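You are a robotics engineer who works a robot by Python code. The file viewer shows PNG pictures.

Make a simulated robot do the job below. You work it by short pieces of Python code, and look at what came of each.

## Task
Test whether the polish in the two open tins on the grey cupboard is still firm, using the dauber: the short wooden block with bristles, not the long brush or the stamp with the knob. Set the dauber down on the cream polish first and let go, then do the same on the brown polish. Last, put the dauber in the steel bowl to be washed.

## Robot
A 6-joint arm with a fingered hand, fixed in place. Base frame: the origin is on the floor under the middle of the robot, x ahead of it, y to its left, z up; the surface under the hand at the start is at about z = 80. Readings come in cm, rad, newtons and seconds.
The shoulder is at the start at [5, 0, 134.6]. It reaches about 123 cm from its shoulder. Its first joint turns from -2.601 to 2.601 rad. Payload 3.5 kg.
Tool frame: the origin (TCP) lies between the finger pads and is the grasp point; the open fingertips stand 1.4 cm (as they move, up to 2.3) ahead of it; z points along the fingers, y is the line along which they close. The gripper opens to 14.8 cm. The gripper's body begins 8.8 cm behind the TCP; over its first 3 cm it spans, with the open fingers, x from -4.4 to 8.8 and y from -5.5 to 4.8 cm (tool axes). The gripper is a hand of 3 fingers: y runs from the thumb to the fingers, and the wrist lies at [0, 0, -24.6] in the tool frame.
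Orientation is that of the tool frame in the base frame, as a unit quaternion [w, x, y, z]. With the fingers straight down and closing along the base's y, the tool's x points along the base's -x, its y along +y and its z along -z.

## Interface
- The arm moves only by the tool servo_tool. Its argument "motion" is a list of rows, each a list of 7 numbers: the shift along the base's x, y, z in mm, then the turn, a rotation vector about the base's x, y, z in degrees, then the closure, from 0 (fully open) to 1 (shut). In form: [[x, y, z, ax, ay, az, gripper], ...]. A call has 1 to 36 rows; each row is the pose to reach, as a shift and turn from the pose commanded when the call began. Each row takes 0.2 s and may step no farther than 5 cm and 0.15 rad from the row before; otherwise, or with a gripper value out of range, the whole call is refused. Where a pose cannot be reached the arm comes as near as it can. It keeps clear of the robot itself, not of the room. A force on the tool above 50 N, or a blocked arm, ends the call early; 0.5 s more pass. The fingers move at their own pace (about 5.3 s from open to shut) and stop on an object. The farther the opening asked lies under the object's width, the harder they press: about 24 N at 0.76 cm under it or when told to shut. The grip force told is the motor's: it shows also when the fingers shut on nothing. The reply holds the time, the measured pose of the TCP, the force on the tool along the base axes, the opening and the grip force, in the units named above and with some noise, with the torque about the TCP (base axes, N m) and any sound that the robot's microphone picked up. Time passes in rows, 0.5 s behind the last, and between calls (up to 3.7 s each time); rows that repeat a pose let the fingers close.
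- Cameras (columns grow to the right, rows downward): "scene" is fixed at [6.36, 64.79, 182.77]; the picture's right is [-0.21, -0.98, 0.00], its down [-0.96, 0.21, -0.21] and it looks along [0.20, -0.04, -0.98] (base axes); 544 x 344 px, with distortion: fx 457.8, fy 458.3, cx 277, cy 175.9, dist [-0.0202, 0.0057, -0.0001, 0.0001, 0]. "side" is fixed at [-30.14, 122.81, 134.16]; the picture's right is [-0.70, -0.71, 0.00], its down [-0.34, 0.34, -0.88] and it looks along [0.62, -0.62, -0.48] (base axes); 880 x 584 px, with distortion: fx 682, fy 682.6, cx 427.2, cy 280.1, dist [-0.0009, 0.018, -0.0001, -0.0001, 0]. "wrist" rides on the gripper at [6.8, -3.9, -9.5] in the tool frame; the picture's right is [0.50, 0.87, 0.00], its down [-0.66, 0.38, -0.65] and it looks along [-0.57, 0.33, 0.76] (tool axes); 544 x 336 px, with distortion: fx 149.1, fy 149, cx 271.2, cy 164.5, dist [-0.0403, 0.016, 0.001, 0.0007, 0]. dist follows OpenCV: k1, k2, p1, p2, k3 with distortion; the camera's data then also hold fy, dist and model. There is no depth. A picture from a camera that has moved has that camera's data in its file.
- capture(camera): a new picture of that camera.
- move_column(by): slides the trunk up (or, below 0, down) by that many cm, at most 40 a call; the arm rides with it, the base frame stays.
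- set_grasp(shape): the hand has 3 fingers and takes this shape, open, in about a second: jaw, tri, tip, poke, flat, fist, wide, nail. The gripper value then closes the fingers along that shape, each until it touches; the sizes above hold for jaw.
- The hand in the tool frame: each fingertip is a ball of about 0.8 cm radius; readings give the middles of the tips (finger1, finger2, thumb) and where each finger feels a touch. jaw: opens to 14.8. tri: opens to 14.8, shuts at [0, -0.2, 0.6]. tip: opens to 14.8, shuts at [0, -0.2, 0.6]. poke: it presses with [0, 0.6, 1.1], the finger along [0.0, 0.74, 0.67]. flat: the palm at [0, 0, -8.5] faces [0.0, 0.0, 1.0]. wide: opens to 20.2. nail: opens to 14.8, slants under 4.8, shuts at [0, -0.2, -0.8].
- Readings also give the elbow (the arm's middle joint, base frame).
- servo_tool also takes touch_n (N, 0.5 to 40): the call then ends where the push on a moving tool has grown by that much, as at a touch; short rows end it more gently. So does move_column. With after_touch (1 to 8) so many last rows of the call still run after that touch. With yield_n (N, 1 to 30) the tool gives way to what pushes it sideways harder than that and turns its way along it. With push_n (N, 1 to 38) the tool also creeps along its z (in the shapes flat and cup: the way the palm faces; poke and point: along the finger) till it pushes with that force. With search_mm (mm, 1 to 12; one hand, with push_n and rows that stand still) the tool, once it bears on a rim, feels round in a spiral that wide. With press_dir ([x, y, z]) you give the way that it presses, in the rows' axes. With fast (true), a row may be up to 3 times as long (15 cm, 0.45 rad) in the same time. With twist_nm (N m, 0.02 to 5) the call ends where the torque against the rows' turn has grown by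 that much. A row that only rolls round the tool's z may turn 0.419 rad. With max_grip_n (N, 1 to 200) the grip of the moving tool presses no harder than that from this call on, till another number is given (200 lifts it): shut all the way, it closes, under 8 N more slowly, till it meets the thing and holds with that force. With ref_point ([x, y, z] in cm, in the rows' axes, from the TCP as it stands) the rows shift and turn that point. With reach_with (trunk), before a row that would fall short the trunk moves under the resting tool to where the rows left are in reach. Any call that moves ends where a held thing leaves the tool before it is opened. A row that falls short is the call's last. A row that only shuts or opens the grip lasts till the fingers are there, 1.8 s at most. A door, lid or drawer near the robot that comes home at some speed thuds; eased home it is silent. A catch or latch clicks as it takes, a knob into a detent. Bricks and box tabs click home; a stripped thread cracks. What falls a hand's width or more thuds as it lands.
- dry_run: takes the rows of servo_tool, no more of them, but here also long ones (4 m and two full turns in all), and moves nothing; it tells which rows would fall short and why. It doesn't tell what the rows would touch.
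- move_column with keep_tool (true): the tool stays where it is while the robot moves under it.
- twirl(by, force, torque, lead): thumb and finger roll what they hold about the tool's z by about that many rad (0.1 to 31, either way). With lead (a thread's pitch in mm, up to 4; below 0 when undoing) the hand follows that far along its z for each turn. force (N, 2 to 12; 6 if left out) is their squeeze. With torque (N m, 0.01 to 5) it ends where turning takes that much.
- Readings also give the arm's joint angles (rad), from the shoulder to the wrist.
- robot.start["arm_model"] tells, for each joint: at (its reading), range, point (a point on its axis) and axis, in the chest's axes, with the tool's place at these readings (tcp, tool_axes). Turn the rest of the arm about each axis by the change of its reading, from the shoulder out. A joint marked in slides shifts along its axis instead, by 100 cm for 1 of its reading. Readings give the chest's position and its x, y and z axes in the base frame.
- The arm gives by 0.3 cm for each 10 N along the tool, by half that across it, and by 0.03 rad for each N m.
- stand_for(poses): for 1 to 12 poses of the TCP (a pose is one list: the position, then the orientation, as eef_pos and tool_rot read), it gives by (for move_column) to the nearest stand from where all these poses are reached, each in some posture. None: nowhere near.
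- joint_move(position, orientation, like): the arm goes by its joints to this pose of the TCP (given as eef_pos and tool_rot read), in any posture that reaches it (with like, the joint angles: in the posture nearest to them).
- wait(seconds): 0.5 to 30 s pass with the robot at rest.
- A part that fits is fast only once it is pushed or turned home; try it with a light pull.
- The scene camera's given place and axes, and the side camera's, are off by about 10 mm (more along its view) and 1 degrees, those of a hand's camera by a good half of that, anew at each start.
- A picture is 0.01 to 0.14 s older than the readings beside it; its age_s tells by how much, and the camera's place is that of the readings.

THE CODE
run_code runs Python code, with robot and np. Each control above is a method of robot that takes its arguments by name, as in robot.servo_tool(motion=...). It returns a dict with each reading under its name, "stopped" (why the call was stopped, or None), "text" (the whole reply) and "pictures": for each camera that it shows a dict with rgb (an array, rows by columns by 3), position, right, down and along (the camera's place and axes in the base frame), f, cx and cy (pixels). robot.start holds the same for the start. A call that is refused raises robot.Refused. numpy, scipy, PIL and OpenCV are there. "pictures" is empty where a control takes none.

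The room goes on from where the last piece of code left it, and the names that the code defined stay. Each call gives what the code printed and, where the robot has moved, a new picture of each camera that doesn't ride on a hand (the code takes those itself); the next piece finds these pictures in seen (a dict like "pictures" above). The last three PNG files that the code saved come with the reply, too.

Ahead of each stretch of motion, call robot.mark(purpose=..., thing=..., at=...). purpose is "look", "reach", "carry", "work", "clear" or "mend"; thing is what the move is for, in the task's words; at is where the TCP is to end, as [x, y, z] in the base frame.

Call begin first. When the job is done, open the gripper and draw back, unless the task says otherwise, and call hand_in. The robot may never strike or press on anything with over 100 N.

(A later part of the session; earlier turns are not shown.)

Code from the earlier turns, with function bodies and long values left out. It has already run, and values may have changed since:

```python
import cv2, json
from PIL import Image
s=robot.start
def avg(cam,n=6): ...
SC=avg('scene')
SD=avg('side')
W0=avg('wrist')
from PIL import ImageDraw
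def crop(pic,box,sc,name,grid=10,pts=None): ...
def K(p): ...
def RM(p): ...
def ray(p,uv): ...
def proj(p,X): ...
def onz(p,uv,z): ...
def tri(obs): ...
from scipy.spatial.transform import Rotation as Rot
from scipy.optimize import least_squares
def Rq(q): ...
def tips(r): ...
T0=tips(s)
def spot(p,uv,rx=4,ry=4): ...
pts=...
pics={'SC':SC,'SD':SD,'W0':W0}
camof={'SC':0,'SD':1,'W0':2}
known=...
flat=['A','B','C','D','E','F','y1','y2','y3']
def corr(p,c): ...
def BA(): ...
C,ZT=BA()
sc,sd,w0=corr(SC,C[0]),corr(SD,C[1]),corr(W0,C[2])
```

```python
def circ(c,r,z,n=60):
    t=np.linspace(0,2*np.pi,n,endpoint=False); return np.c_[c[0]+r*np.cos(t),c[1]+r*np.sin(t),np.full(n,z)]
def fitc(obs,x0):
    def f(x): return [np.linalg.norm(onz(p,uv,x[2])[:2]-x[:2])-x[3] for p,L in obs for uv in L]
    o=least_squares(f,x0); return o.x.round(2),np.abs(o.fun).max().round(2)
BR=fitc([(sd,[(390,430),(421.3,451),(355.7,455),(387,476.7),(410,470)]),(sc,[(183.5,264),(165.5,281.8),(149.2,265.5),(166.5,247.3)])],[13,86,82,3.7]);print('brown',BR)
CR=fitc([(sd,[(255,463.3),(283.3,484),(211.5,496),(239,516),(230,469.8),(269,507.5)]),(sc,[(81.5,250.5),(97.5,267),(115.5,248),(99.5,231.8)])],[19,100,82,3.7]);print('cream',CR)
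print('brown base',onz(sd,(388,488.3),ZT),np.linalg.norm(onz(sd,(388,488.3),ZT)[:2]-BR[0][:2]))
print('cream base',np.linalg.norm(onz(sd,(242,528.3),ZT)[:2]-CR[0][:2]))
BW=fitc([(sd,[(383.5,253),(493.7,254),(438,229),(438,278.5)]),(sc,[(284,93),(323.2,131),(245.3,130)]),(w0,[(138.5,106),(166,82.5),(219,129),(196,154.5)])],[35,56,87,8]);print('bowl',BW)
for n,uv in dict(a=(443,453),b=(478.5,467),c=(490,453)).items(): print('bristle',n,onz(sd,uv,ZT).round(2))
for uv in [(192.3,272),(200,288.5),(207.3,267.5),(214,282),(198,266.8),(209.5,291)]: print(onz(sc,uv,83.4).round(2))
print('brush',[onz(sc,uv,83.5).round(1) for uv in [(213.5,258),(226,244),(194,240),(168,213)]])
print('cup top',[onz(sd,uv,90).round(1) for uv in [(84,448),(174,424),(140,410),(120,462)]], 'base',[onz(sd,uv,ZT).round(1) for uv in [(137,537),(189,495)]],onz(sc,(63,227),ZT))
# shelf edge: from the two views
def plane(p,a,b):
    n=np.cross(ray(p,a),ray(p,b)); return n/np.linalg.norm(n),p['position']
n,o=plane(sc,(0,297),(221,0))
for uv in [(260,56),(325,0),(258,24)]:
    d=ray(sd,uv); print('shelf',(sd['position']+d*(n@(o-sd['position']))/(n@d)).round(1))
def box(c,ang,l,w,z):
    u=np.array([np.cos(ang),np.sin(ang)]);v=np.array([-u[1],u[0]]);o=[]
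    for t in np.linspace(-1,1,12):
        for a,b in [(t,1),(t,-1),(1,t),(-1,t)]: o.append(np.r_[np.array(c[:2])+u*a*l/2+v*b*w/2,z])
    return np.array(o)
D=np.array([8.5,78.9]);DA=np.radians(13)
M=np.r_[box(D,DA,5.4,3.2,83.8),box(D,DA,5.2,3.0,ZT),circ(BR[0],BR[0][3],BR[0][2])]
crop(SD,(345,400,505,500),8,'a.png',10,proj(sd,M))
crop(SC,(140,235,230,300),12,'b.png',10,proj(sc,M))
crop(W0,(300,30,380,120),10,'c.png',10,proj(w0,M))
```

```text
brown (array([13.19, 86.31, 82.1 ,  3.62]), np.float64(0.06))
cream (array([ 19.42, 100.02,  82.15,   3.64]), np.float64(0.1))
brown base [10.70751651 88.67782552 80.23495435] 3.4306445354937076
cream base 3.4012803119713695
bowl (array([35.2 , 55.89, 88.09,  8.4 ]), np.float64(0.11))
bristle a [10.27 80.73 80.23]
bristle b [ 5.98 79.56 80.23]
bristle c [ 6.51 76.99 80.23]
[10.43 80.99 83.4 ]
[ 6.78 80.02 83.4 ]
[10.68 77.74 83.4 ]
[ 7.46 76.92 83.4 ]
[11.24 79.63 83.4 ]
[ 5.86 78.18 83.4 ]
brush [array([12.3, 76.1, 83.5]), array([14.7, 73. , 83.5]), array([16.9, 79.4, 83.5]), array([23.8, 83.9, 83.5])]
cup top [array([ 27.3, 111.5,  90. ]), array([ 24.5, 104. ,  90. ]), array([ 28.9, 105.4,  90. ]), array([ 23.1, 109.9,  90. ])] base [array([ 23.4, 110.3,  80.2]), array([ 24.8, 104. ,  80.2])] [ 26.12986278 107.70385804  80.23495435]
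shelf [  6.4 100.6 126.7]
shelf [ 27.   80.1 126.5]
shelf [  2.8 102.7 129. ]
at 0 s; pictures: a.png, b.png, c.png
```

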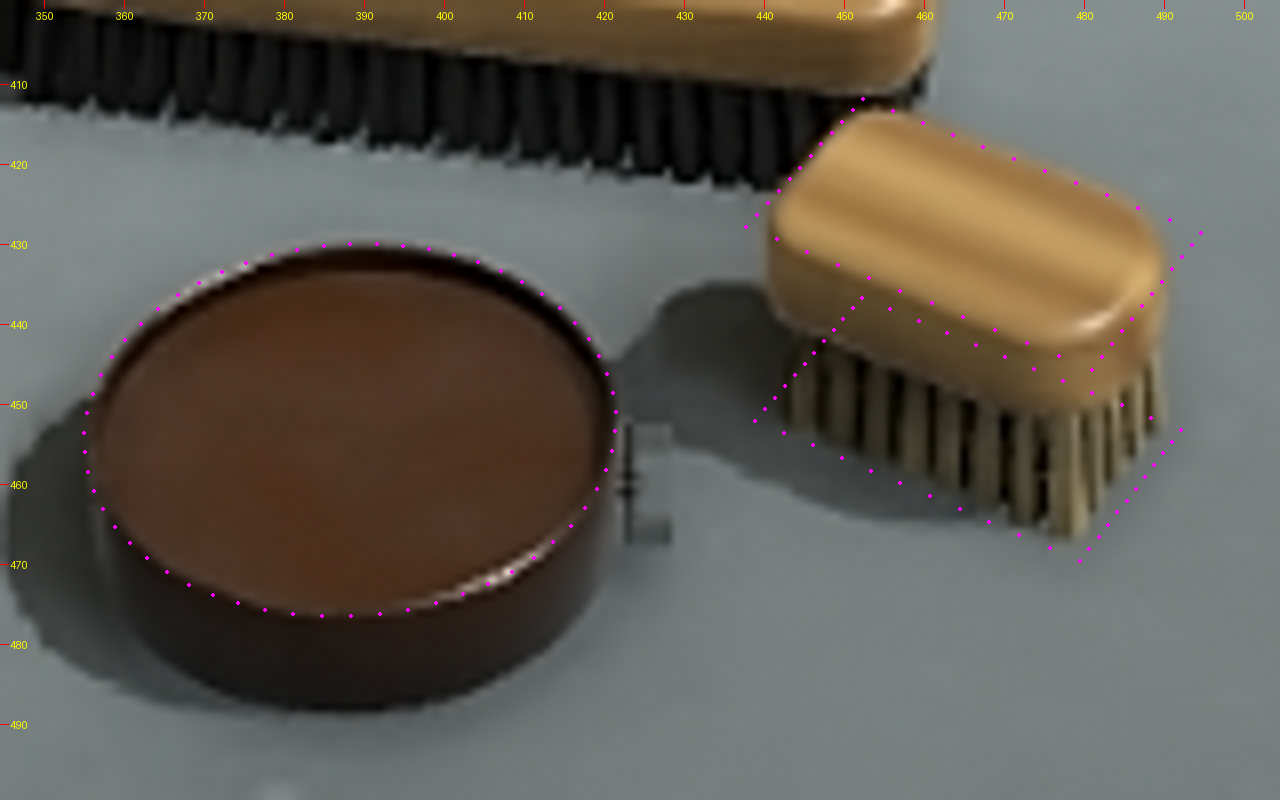

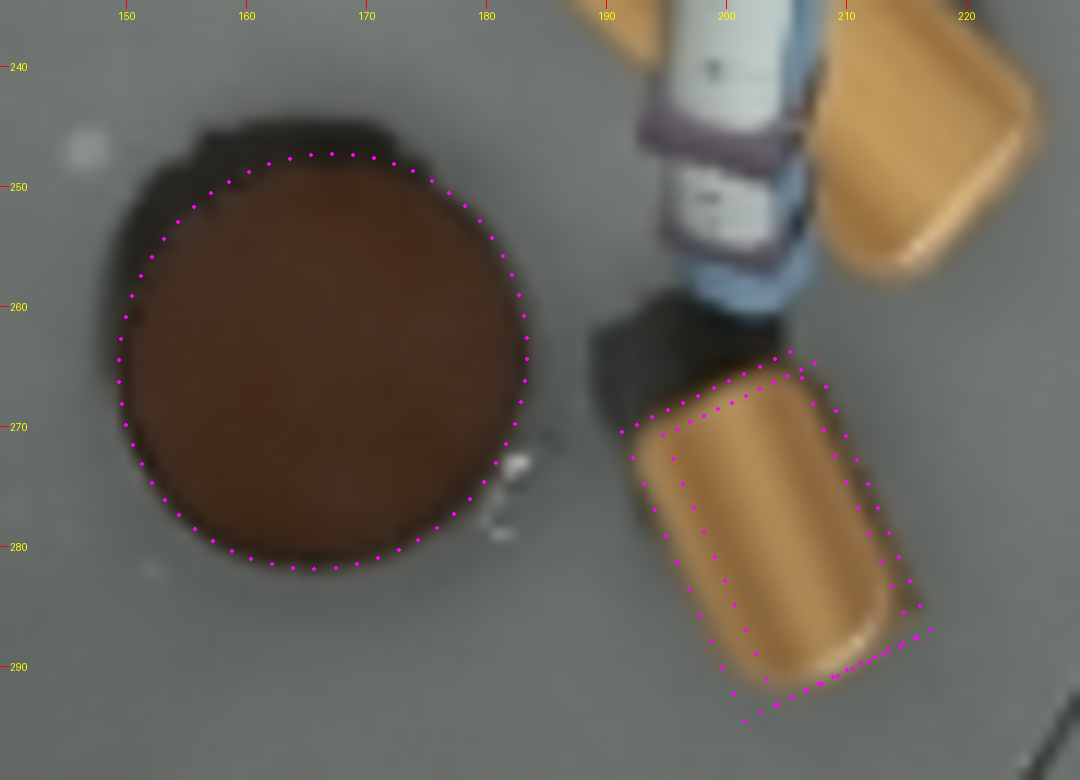

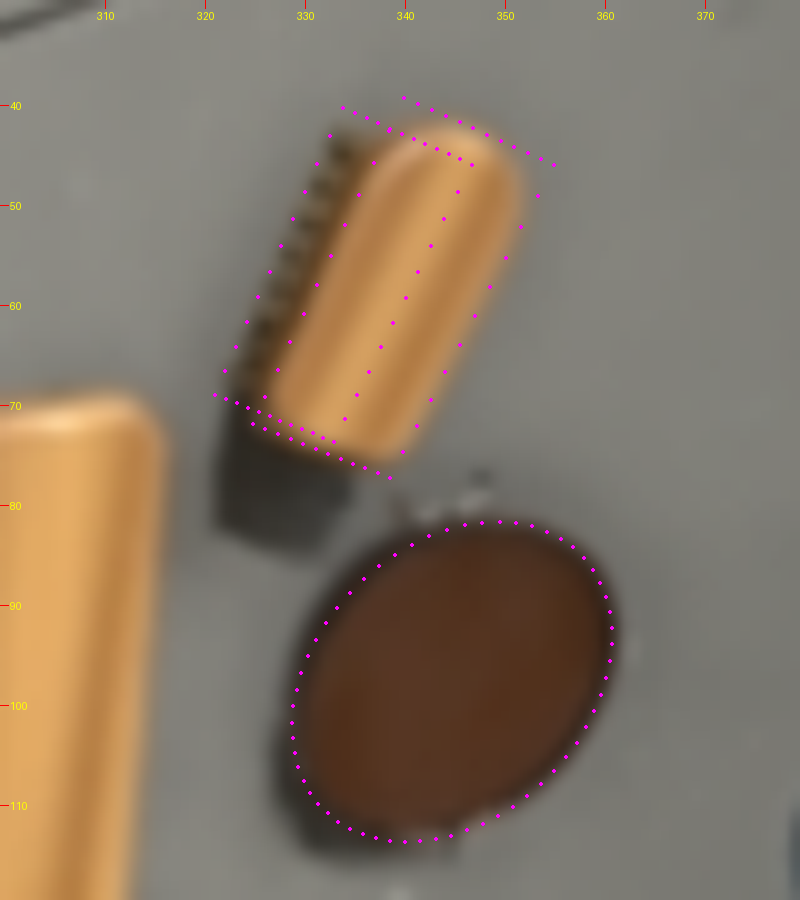

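```python
R0=Rot.from_quat([0,1,0,0])
def ori(yaw,lean=0,ldir=90):
    a=np.radians(ldir); ax=np.array([np.sin(a),-np.cos(a),0])
    return Rot.from_rotvec(ax*np.radians(lean))*Rot.from_euler('z',yaw,degrees=True)*R0
def quat(R): q=R.as_quat(); return [q[3],q[0],q[1],q[2]]
cur_p=np.array(s['eef_pos']);cur_R=Rq(s['tool_rot']);cur_g=0.
def row(p,R,g): return [float(v) for v in np.r_[(np.array(p)-cur_p)*10,np.degrees((R*cur_R.inv()).as_rotvec()),g]]
print(ori(-16,5,102).apply([0,0,1]))
for lean in (0,4,5,6):
    Ra=ori(-16,lean,102);Rb=ori(-36,lean,82)
    rows=[row([9.3,79.1,90],Ra,.5),row([9.3,79.1,84.3],Ra,.5),row([9.3,79.1,89],Ra,.5),row([20.2,100,89],Rb,.5),row([20.2,100,86],Rb,.5),row([13.9,86.3,86],Rb,.5),row([35.8,55.9,96],Rb,.5),row([35.8,55.9,85],Rb,.5)]
    print(lean,robot.dry_run(motion=rows)['text'])
print(robot.stand_for(poses=[[9.3,79.1,84.3]+quat(Ra),[20.2,100,89]+quat(Rb)])['text'])
```

```text
[-0.0181207   0.08525118 -0.9961947 ]
0 would fall short: row 1, 2, 3, 4, 5, 6, 7, 8 (row 1: the arm can't take that pose from this posture; short by 23.5 cm and 0.279 rad; the last pose is in reach with the trunk moved by -25.0 cm; with reach_with the robot looks for a place from which the rows are in reach)
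fingertips at the last pose, as now bent (base frame): [[32.5, 63.3, 84.4], [44.0, 55.0, 84.4], [31.0, 49.2, 84.4]]
4 would fall short: row 1, 2, 3, 4, 5, 6, 7, 8 (row 1: the arm can't take that pose from this posture; short by 23.5 cm and 0.279 rad; the last pose is in reach with the trunk moved by -25.0 cm; with reach_with the robot looks for a place from which the rows are in reach)
fingertips at the last pose, as now bent (base frame): [[32.5, 63.4, 84.9], [44.0, 55.0, 84.4], [31.0, 49.3, 83.9]]
5 would fall short: row 1, 2, 3, 4, 5, 6, 7, 8 (row 1: the arm can't take that pose from this posture; short by 23.5 cm and 0.279 rad; the last pose is in reach with the trunk moved by -25.0 cm; with reach_with the robot looks for a place from which the rows are in reach)
fingertips at the last pose, as now bent (base frame): [[32.5, 63.4, 85.0], [44.0, 55.0, 84.4], [31.0, 49.3, 83.8]]
6 would fall short: row 1, 2, 3, 4, 5, 6, 7, 8 (row 1: the arm can't take that pose from this posture; short by 23.5 cm and 0.297 rad; the last pose is in reach with the trunk moved by -25.0 cm; with reach_with the robot looks for a place from which the rows are in reach)
fingertips at the last pose, as now bent (base frame): [[32.5, 63.4, 85.2], [44.0, 55.0, 84.5], [31.0, 49.3, 83.7]]
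by: None
at 0 s; pictures: scene, side
```

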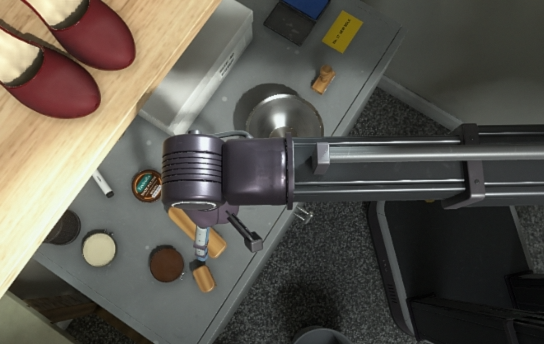

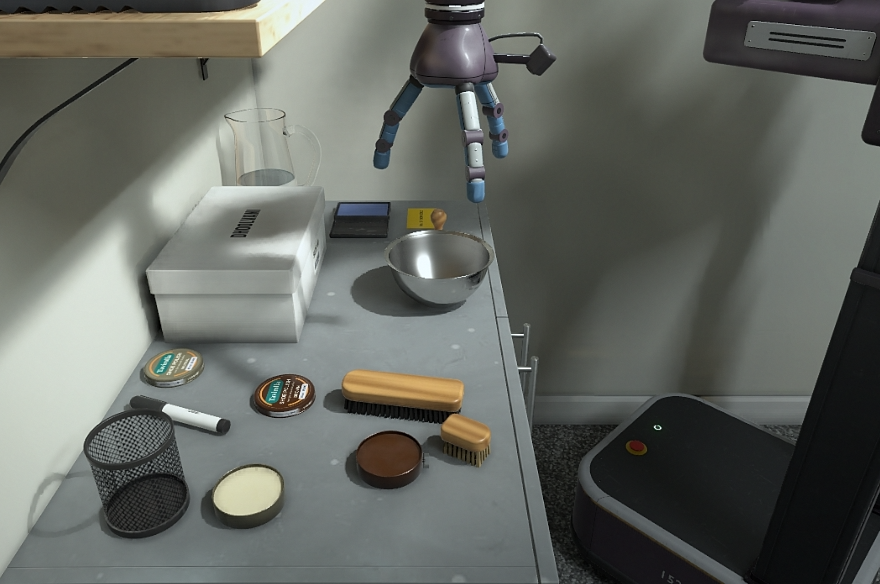

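```python
for dz in (-.3,-1,-2,-3,-4,-5,-6,-8,-10,1,2,3,4,5,6,8):
    print(dz,robot.dry_run(motion=[[0,0,dz*10,0,0,0,0]])['text'].split('\n')[0])
print(robot.dry_run(motion=[[0,0,-10*i,0,0,0,0] for i in range(1,26)])['text'])
for lean in (0,3,4,5,6,7,8):
    Ra=ori(-16,lean,102);Rb=ori(-36,lean,82)
    rows=[row([9.3,79.1,110.1],Ra,.5),row([20.2,100,110.1],Rb,.5),row([13.9,86.3,110.1],Rb,.5),row([35.8,55.9,110.1],Rb,.5)]
    print(lean,robot.dry_run(motion=rows)['text'].split('\n')[0],robot.stand_for(poses=[[20.2,100,89]+quat(Rb)])['text'])
```

```text
-0.3 every row is in reach
-1 would fall short: row 1 (row 1: the arm can't take that pose from this posture; short by 1.0 cm and 0.0 rad; no clear posture reaches the last pose from here; with reach_with the robot looks for a place from which the rows are in reach)
-2 would fall short: row 1 (row 1: the arm can't take that pose from this posture; short by 2.0 cm and 0.0 rad; no clear posture reaches the last pose from here; with reach_with the robot looks for a place from which the rows are in reach)
-3 would fall short: row 1 (row 1: the arm can't take that pose from this posture; short by 3.0 cm and 0.0 rad; no clear posture reaches the last pose from here; with reach_with the robot looks for a place from which the rows are in reach)
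-4 would fall short: row 1 (row 1: the arm can't take that pose from this posture; short by 3.9 cm and 0.0 rad; no clear posture reaches the last pose from here; with reach_with the robot looks for a place from which the rows are in reach)
-5 would fall short: row 1 (row 1: the arm can't take that pose from this posture; short by 4.9 cm and 0.0 rad; the last pose is in reach with the trunk moved by -5.0 cm; with reach_with the robot looks for a place from which the rows are in reach)
-6 would fall short: row 1 (row 1: the arm can't take that pose from this posture; short by 6.0 cm and 0.0 rad; no clear posture reaches the last pose from here; with reach_with the robot looks for a place from which the rows are in reach)
-8 would fall short: row 1 (row 1: the arm can't take that pose from this posture; short by 7.9 cm and 0.0 rad; no clear posture reaches the last pose from here; with reach_with the robot looks for a place from which the rows are in reach)
-10 would fall short: row 1 (row 1: the arm can't take that pose from this posture; short by 9.9 cm and 0.0 rad; the last pose is in reach with the trunk moved by -10.0 cm; with reach_with the robot looks for a place from which the rows are in reach)
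1 would fall short: row 1 (row 1: the arm can't take that pose from this posture; short by 1.0 cm and 0.0 rad; no clear posture reaches the last pose from here; with reach_with the robot looks for a place from which the rows are in reach)
2 would fall short: row 1 (row 1: the arm can't take that pose from this posture; short by 2.0 cm and 0.0 rad; no clear posture reaches the last pose from here; with reach_with the robot looks for a place from which the rows are in reach)
3 would fall short: row 1 (row 1: the arm can't take that pose from this posture; short by 3.0 cm and 0.0 rad; no clear posture reaches the last pose from here; with reach_with the robot looks for a place from which the rows are in reach)
4 would fall short: row 1 (row 1: the arm can't take that pose from this posture; short by 4.1 cm and 0.0 rad; no clear posture reaches the last pose from here; with reach_with the robot looks for a place from which the rows are in reach)
5 would fall short: row 1 (row 1: the arm can't take that pose from this posture; short by 5.1 cm and 0.0 rad; the last pose is in reach with the trunk moved by 5.0 cm; with reach_with the robot looks for a place from which the rows are in reach)
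6 would fall short: row 1 (row 1: the arm can't take that pose from this posture; short by 6.0 cm and 0.0 rad; no clear posture reaches the last pose from here; with reach_with the robot looks for a place from which the rows are in reach)
8 would fall short: row 1 (row 1: the arm can't take that pose from this posture; short by 8.1 cm and 0.0 rad; no clear posture reaches the last pose from here; with reach_with the robot looks for a place from which the rows are in reach)
would fall short: row 1, 2, 3, 4, 5, 6, 7, 8, 9, 10, 11, 12, 13, 14, 15, 16, 17, 18, 19, 20, 21, 22, 23, 24, 25 (row 1: the arm can't take that pose from this posture; short by 1.0 cm and 0.0 rad; the last pose is in reach with the trunk moved by -25.0 cm; with reach_with the robot looks for a place from which the rows are in reach)
fingertips at the last pose, as now bent (base frame): [[11.7, 74.8, 84.4], [25.9, 74.8, 84.4], [18.8, 62.5, 84.4]]
0 would fall short: row 2, 4 (row 2: joint 2, 3 at its end (1 is at the shoulder); short by 1.9 cm and 0.035 rad; another posture of the arm reaches the last pose; with reach_with the robot looks for a place from which the rows are in reach) by: None
3 would fall short: row 2, 4 (row 2: joint 2, 3 at its end (1 is at the shoulder); short by 0.5 cm and 0.0 rad; another posture of the arm reaches the last pose; with reach_with the robot looks for a place from which the rows are in reach) by: None
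4 would fall short: row 4 (row 4: the arm can't take that pose from this posture; short by 29.3 cm and 0.0 rad; another posture of the arm reaches the last pose; with reach_with the robot looks for a place from which the rows are in reach) by: None
5 would fall short: row 4 (row 4: the arm can't take that pose from this posture; short by 22.2 cm and 0.0 rad; another posture of the arm reaches the last pose; with reach_with the robot looks for a place from which the rows are in reach) by: None
6 would fall short: row 4 (row 4: the arm can't take that pose from this posture; short by 19.9 cm and 0.0 rad; another posture of the arm reaches the last pose; with reach_with the robot looks for a place from which the rows are in reach) by: None
7 every row is in reach by: None
8 every row is in reach by: None
at 0 s; pictures: scene, side
```

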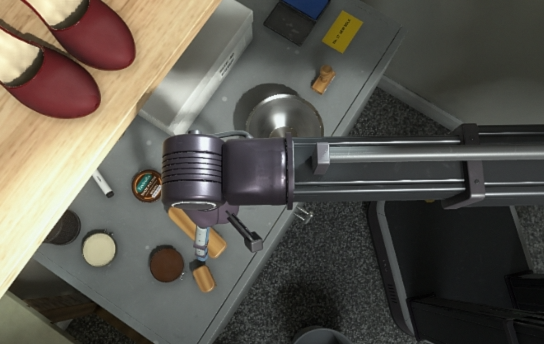

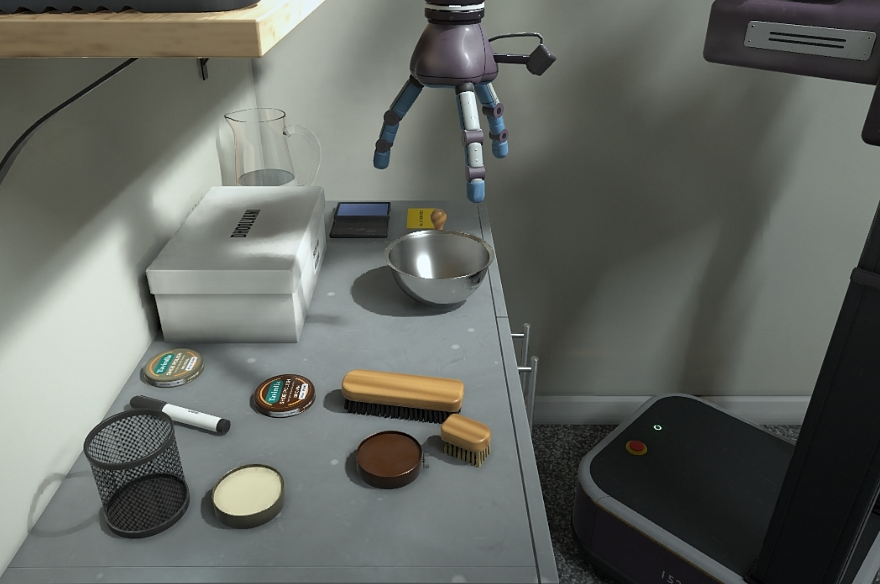

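```python
L=24.6
def plan(xy,R,g,n,gn=None,p0=None,Rs=None,g0=None):
    p0=cur_p if p0 is None else p0; Rs=cur_R if Rs is None else Rs; g0=cur_g if g0 is None else g0
    zw=p0[2]-L*Rs.apply([0,0,1])[2]; rv=(R*Rs.inv()).as_rotvec(); rows=[]; gn=gn or n
    for i in range(1,n+1):
        t=i/n; u=t*t*(3-2*t); Ri=Rot.from_rotvec(rv*u)*Rs
        p=np.r_[p0[:2]+(np.array(xy)-p0[:2])*u, zw+L*Ri.apply([0,0,1])[2]]
        rows.append(row(p,Ri,g0+(g-g0)*min(1,i/gn)))
    return rows,p
def go(xy,R,g,n,gn=None,**kw):
    global cur_p,cur_R,cur_g,last
    rows,p=plan(xy,R,g,n,gn)
    t=robot.dry_run(motion=rows)['text']
    assert t.startswith('every row'),t
    last=robot.servo_tool(motion=rows,**kw); print(last['text'])
    cur_p,cur_R,cur_g=p,R,g
    assert not last['stopped'],last['stopped']
    return last
def col(by,**kw):
    global cur_p,last
    last=robot.move_column(by=float(by),**kw); print(last['text'])
    cur_p=cur_p.copy(); cur_p[2]=last['eef_pos'][2]
    return last
Ra=ori(-16,5,102);Rb=ori(-36,5,82);Rc=ori(-56,5,62)
D=np.array([8.55,78.9]);DA=np.radians(14);OFF=0.74
G=D+OFF*np.array([np.cos(DA),np.sin(DA)])
r1,p1=plan(G,Ra,.54,4); r2,p2=plan([20.2,99.95],Rb,.54,6,p0=p1,Rs=Ra); r3,p3=plan([13.9,86.25],Rb,.54,4,p0=p2,Rs=Rb); r4,p4=plan([35.8,55.6],Rc,.54,16,p0=p3,Rs=Rb)
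t=robot.dry_run(motion=r1+r2+r3+r4)['text'];print(t)
if t.startswith('every row'):
    robot.mark(purpose='reach',thing='dauber',at=[float(G[0]),float(G[1]),84.3])
    go(G,Ra,.54,14)
    H1=dict(r=last,SC=avg('scene'),SD=avg('side'),W=avg('wrist'))
    col(88.5-last['eef_pos'][2])
    H2=dict(r=last,SC=avg('scene'),SD=avg('side'),W=avg('wrist'))
    M=np.r_[box(D,DA,5.3,3.1,83.8),circ(BR[0],BR[0][3],BR[0][2]),tips(last)]
    crop(H2['W'],(120,0,440,240),4,'a.png',20,proj(corr(H2['W'],C[2]),M))
    crop(H2['SD'],(380,300,560,490),5,'b.png',10,proj(sd,M))
    crop(H1['SD'],(400,130,540,240),7,'c.png',10,proj(sd,tips(H1['r'])))
```

```text
every row is in reach
fingertips at the last pose, as now bent (base frame): [[35.3, 63.7, 110.1], [43.2, 52.0, 109.5], [29.1, 51.0, 108.9]]
time_s: 3.5
eef_pos: [9.29, 78.96, 110.04]
tool_rot: [-0.015, 0.138, 0.99, 0.04]
force: [0.3, -0.3, 0.3]
torque: [0.0, 0.03, 0.03]
width: 6.3
grip_force: 0.0
shape: jaw
fingertips: [[3.38, 1.89, 0.53], [-3.4, 1.9, 0.51], [-0.05, -3.89, 0.58]]
joint angles: [-1.51, 0.0, 0.148, 0.183, 0.024, -1.485, 0.215]
elbow: [9.04, 66.99, 134.56]
joints allow a turn about the tool's z of: [2.793, -3.142]
trunk travel left (down, up): [-86.1, 10.9]
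chest position: [0.08, 0.07, 134.65]
chest axes: [[1.0, 0.0, 0.0001], [0.0, 1.0, -0.0002], [-0.0001, 0.0002, 1.0]]
time_s: 6.3
eef_pos: [9.18, 79.03, 88.5]
tool_rot: [-0.015, 0.138, 0.99, 0.04]
force: [0.2, 0.1, -0.8]
torque: [-0.01, -0.01, 0.05]
width: 6.76
grip_force: 0.1
shape: jaw
fingertips: [[3.6, 1.93, 0.63], [-3.59, 1.98, 0.58], [0.02, -4.25, 0.6]]
joint angles: [-1.51, 0.0, 0.148, 0.183, 0.024, -1.485, 0.215]
elbow: [9.29, 67.06, 112.71]
trunk travel left (down, up): [-64.5, 32.5]
chest position: [-0.01, 0.01, 113.0]
chest axes: [[1.0, 0.0, 0.0001], [0.0, 1.0, -0.0002], [-0.0001, 0.0002, 1.0]]
at 6 s; pictures: scene, side, a.png, b.png, c.png
```

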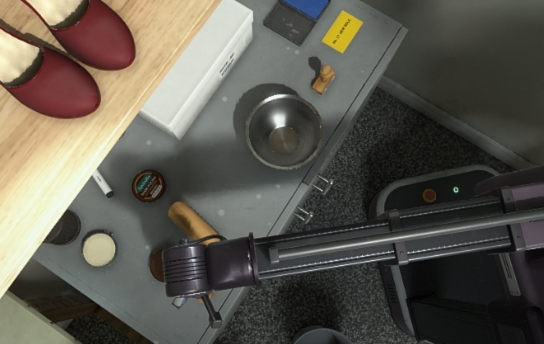

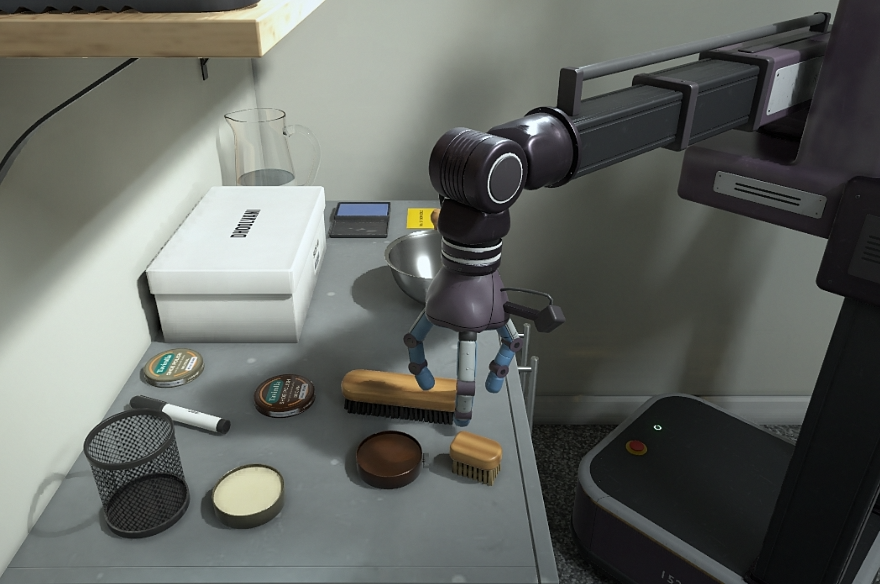

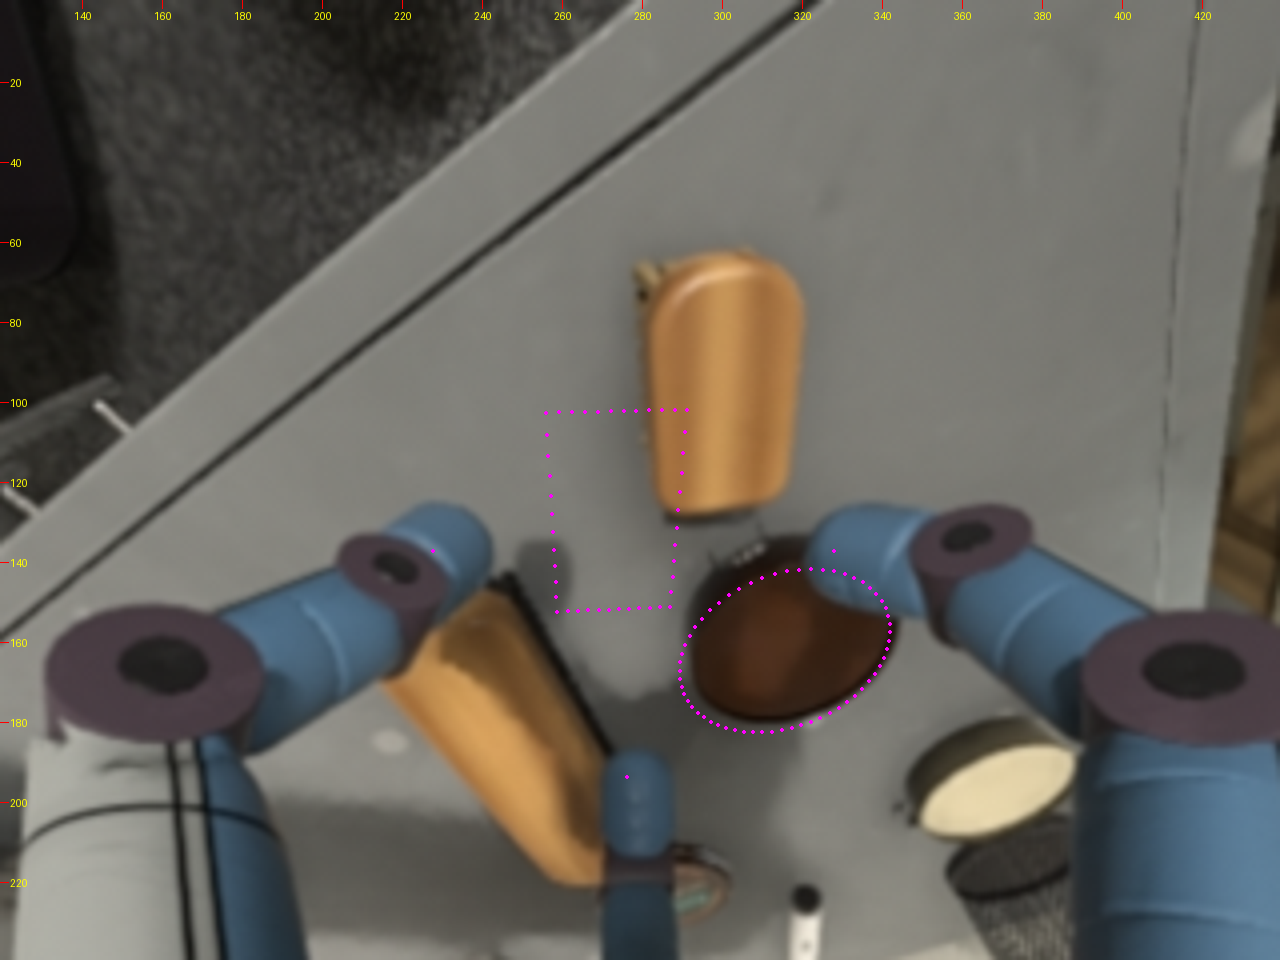

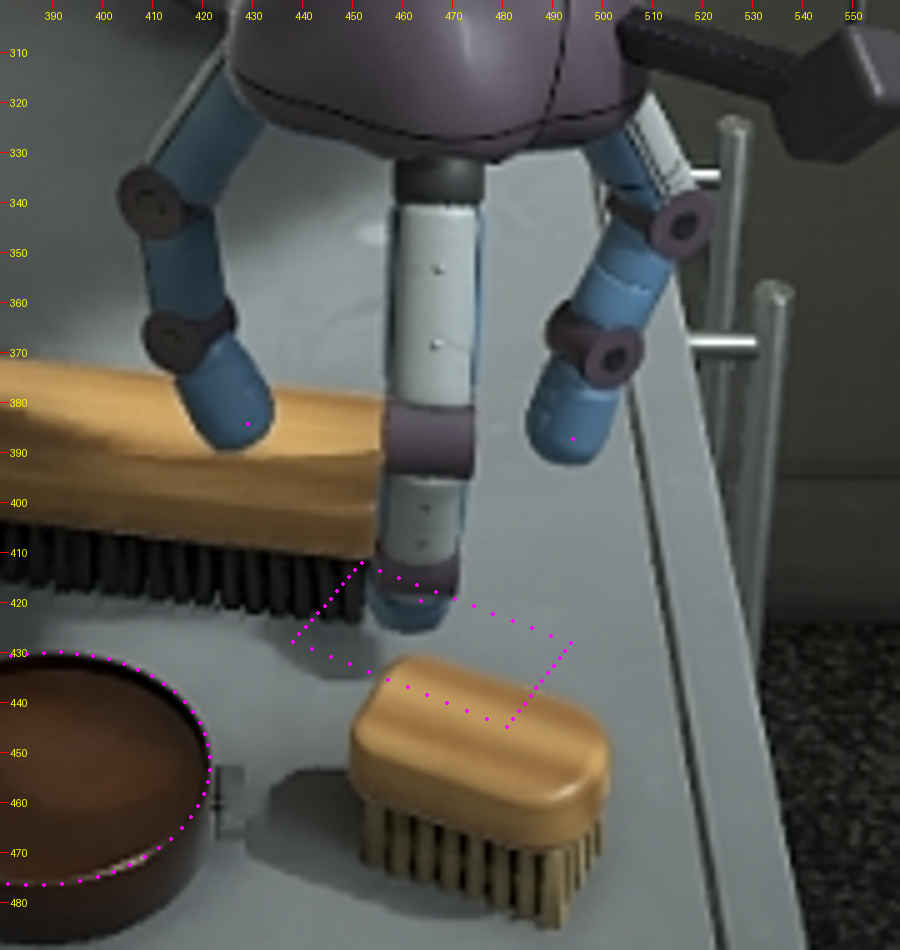

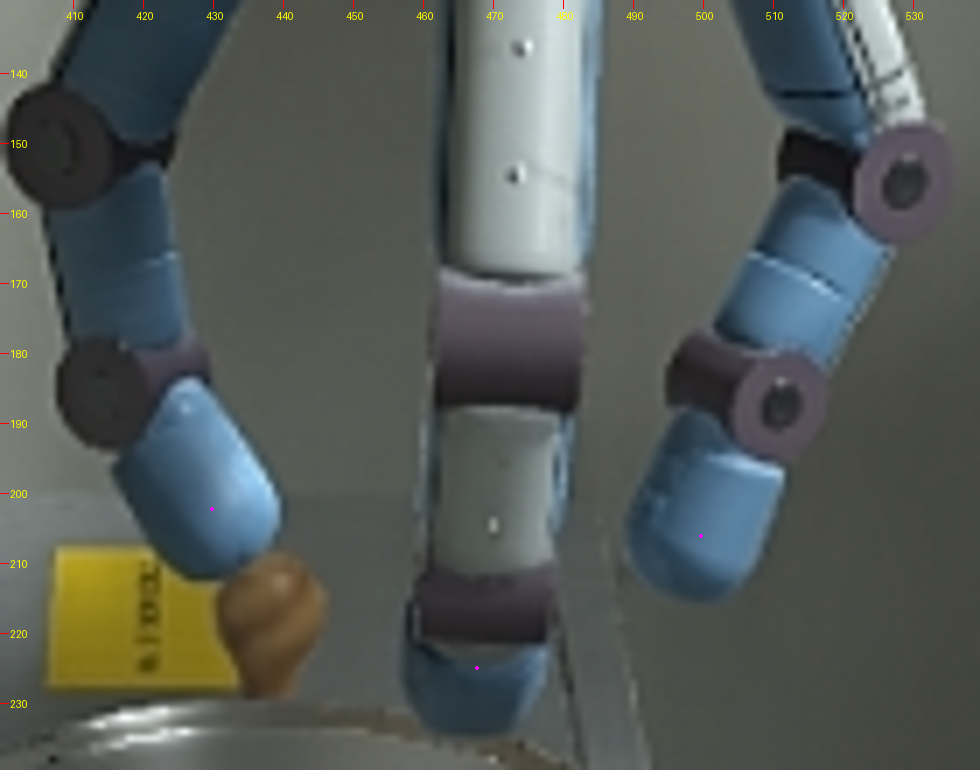

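```python
H3=dict(SC=avg('scene'),SD=avg('side'),W=avg('wrist'))
im=np.concatenate([p['rgb'][360:510,340:540] for p in (SD,H1['SD'],H2['SD'],H3['SD'])],1)
Image.fromarray(im).resize((1600,300),Image.BICUBIC).save('a.png')
print(H2['W']['position'],H3['W']['position'],H2['W']['age_s'],H3['W']['age_s'])
print(np.abs(H2['W']['rgb'].astype(float)-H3['W']['rgb']).mean())
SP={n:tri([({'SC':sc,'SD':sd,'W0':w0}[k],uv) for k,uv in pts[n].items()])[0] for n in pts}
M=np.r_[box(D,DA,5.3,3.1,83.8),circ(BR[0],BR[0][3],BR[0][2]),circ(CR[0],CR[0][3],CR[0][2]),tips(last),np.array(list(SP.values()))]
crop(H3['W'],(120,0,440,240),4,'b.png',20,proj(corr(H3['W'],C[2]),M))
crop(H3['SD'],(400,350,540,500),7,'c.png',10,proj(sd,M))
for n,uv in dict(a=(451.5,472),b=(490.5,485.3),c=(500.5,470)).items(): print('bristle',n,onz(sd,uv,ZT).round(2))
print(onz(sd,(475.5,446),83.85),onz(sd,(465.5,428),83.85))
```

```text
[ 1.83 76.3  97.95] [ 1.83 76.3  97.95] 0.044 0.044
4.798569167250234
bristle a [ 7.56 82.2  80.23]
bristle b [ 3.28 80.69 80.23]
bristle c [ 3.97 78.2  80.23]
[ 5.85989165 80.33938903 83.85      ] [ 8.54560247 78.97099802 83.85      ]
at 6 s; pictures: a.png, b.png, c.png
```

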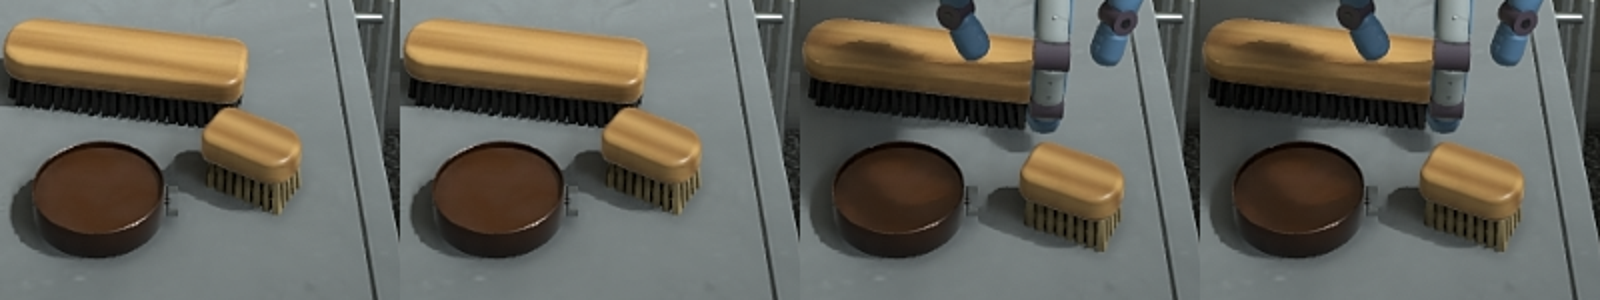

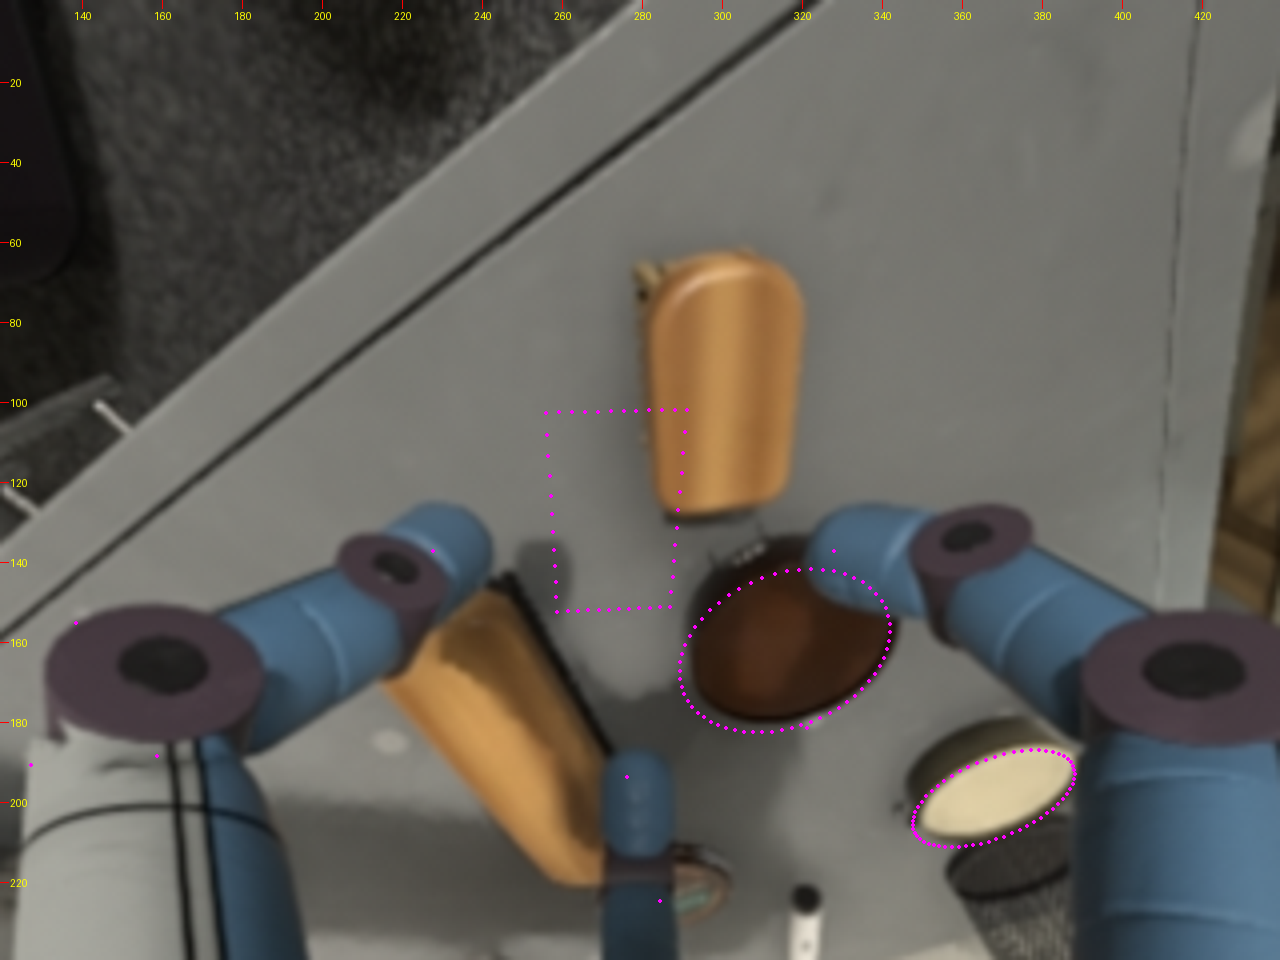

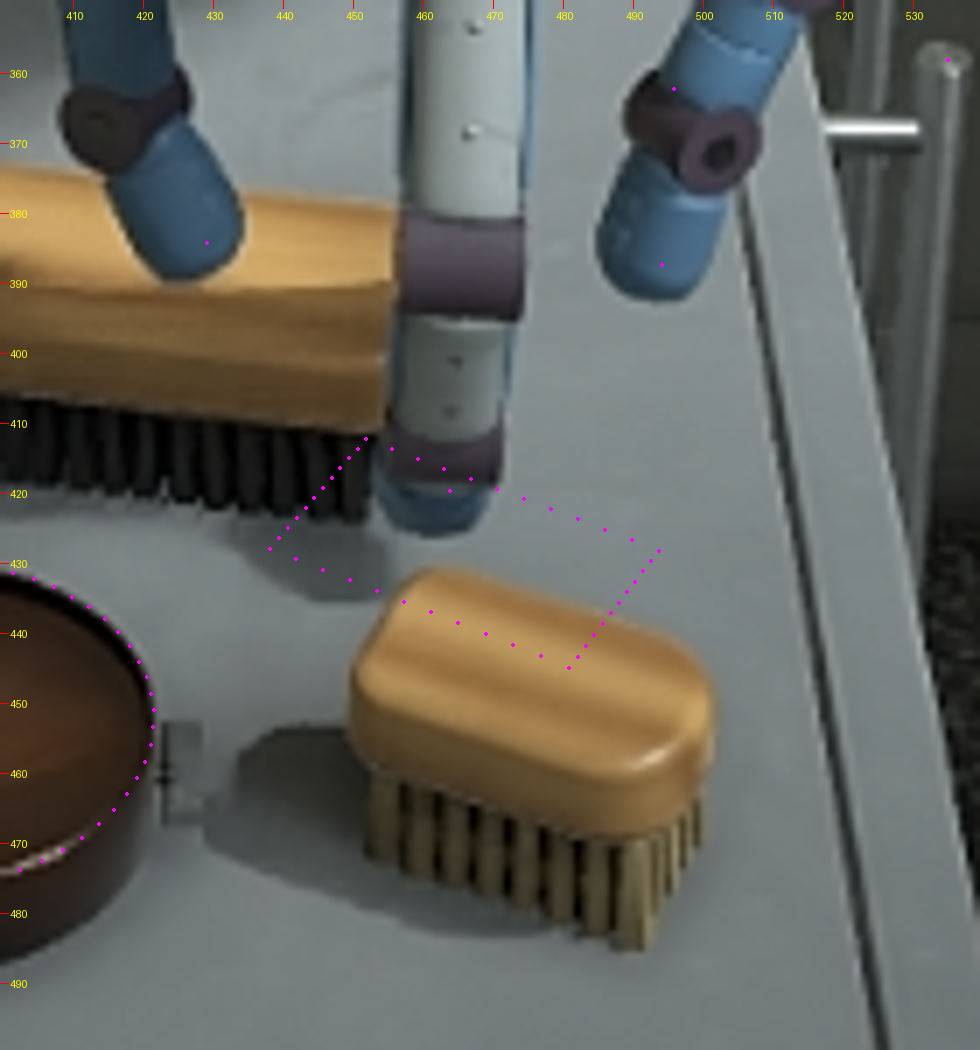

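```python
W1,W3=H1['W'],H3['W']
pics.update(W1=W1,W3=W3);camof.update(W1=2,W3=2)
for n in 'ABCDEF': print(n,proj(corr(W1,C[2]),SP[n]),proj(corr(W3,C[2]),SP[n]),proj(sc,SP[n]))
SG=onz(w0,spot(W0,(276.5,99.7),5,5),ZT);print(SG,proj(corr(W1,C[2]),SG),proj(corr(W3,C[2]),SG),proj(sc,SG))
M=np.r_[np.array(list(SP.values())),[SG],tips(H1['r'])]
crop(W1,(150,40,400,230),5,'a.png',10,proj(corr(W1,C[2]),M))
crop(W3,(270,120,400,240),9,'b.png',10)
crop(H3['SC'],(130,80,350,260),5,'c.png',10,proj(sc,np.r_[M,circ(BW[0],BW[0][3],BW[0][2]),circ(BW[0],3,80.5)]))
```

```text
A [[209.86021374 187.96760353]] [[191.97276198 249.32834677]] [[224.09565542  98.3737084 ]]
B [[263.03549333 181.17029584]] [[266.64050526 240.26904335]] [[148.94887451 142.14168109]]
C [[295.33529384 126.03074575]] [[321.3571599 181.5606618]] [[146.71872409 247.09632038]]
D [[191.48309053 102.70386491]] [[138.62138817 155.24953518]] [[268.96916812 223.23001205]]
E [[179.1815221  128.88988202]] [[127.28359513 190.74428191]] [[277.57112181 185.77601748]]
F [[197.61573871 127.70659602]] [[158.66124456 188.47162594]] [[258.0003875  195.84125247]]
[22.0158831  72.99360604 80.23495435] [[231.32124309 127.44375334]] [[215.60747413 186.70736658]] [[220.92198089 212.25378745]]
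at 6 s; pictures: a.png, b.png, c.png
```

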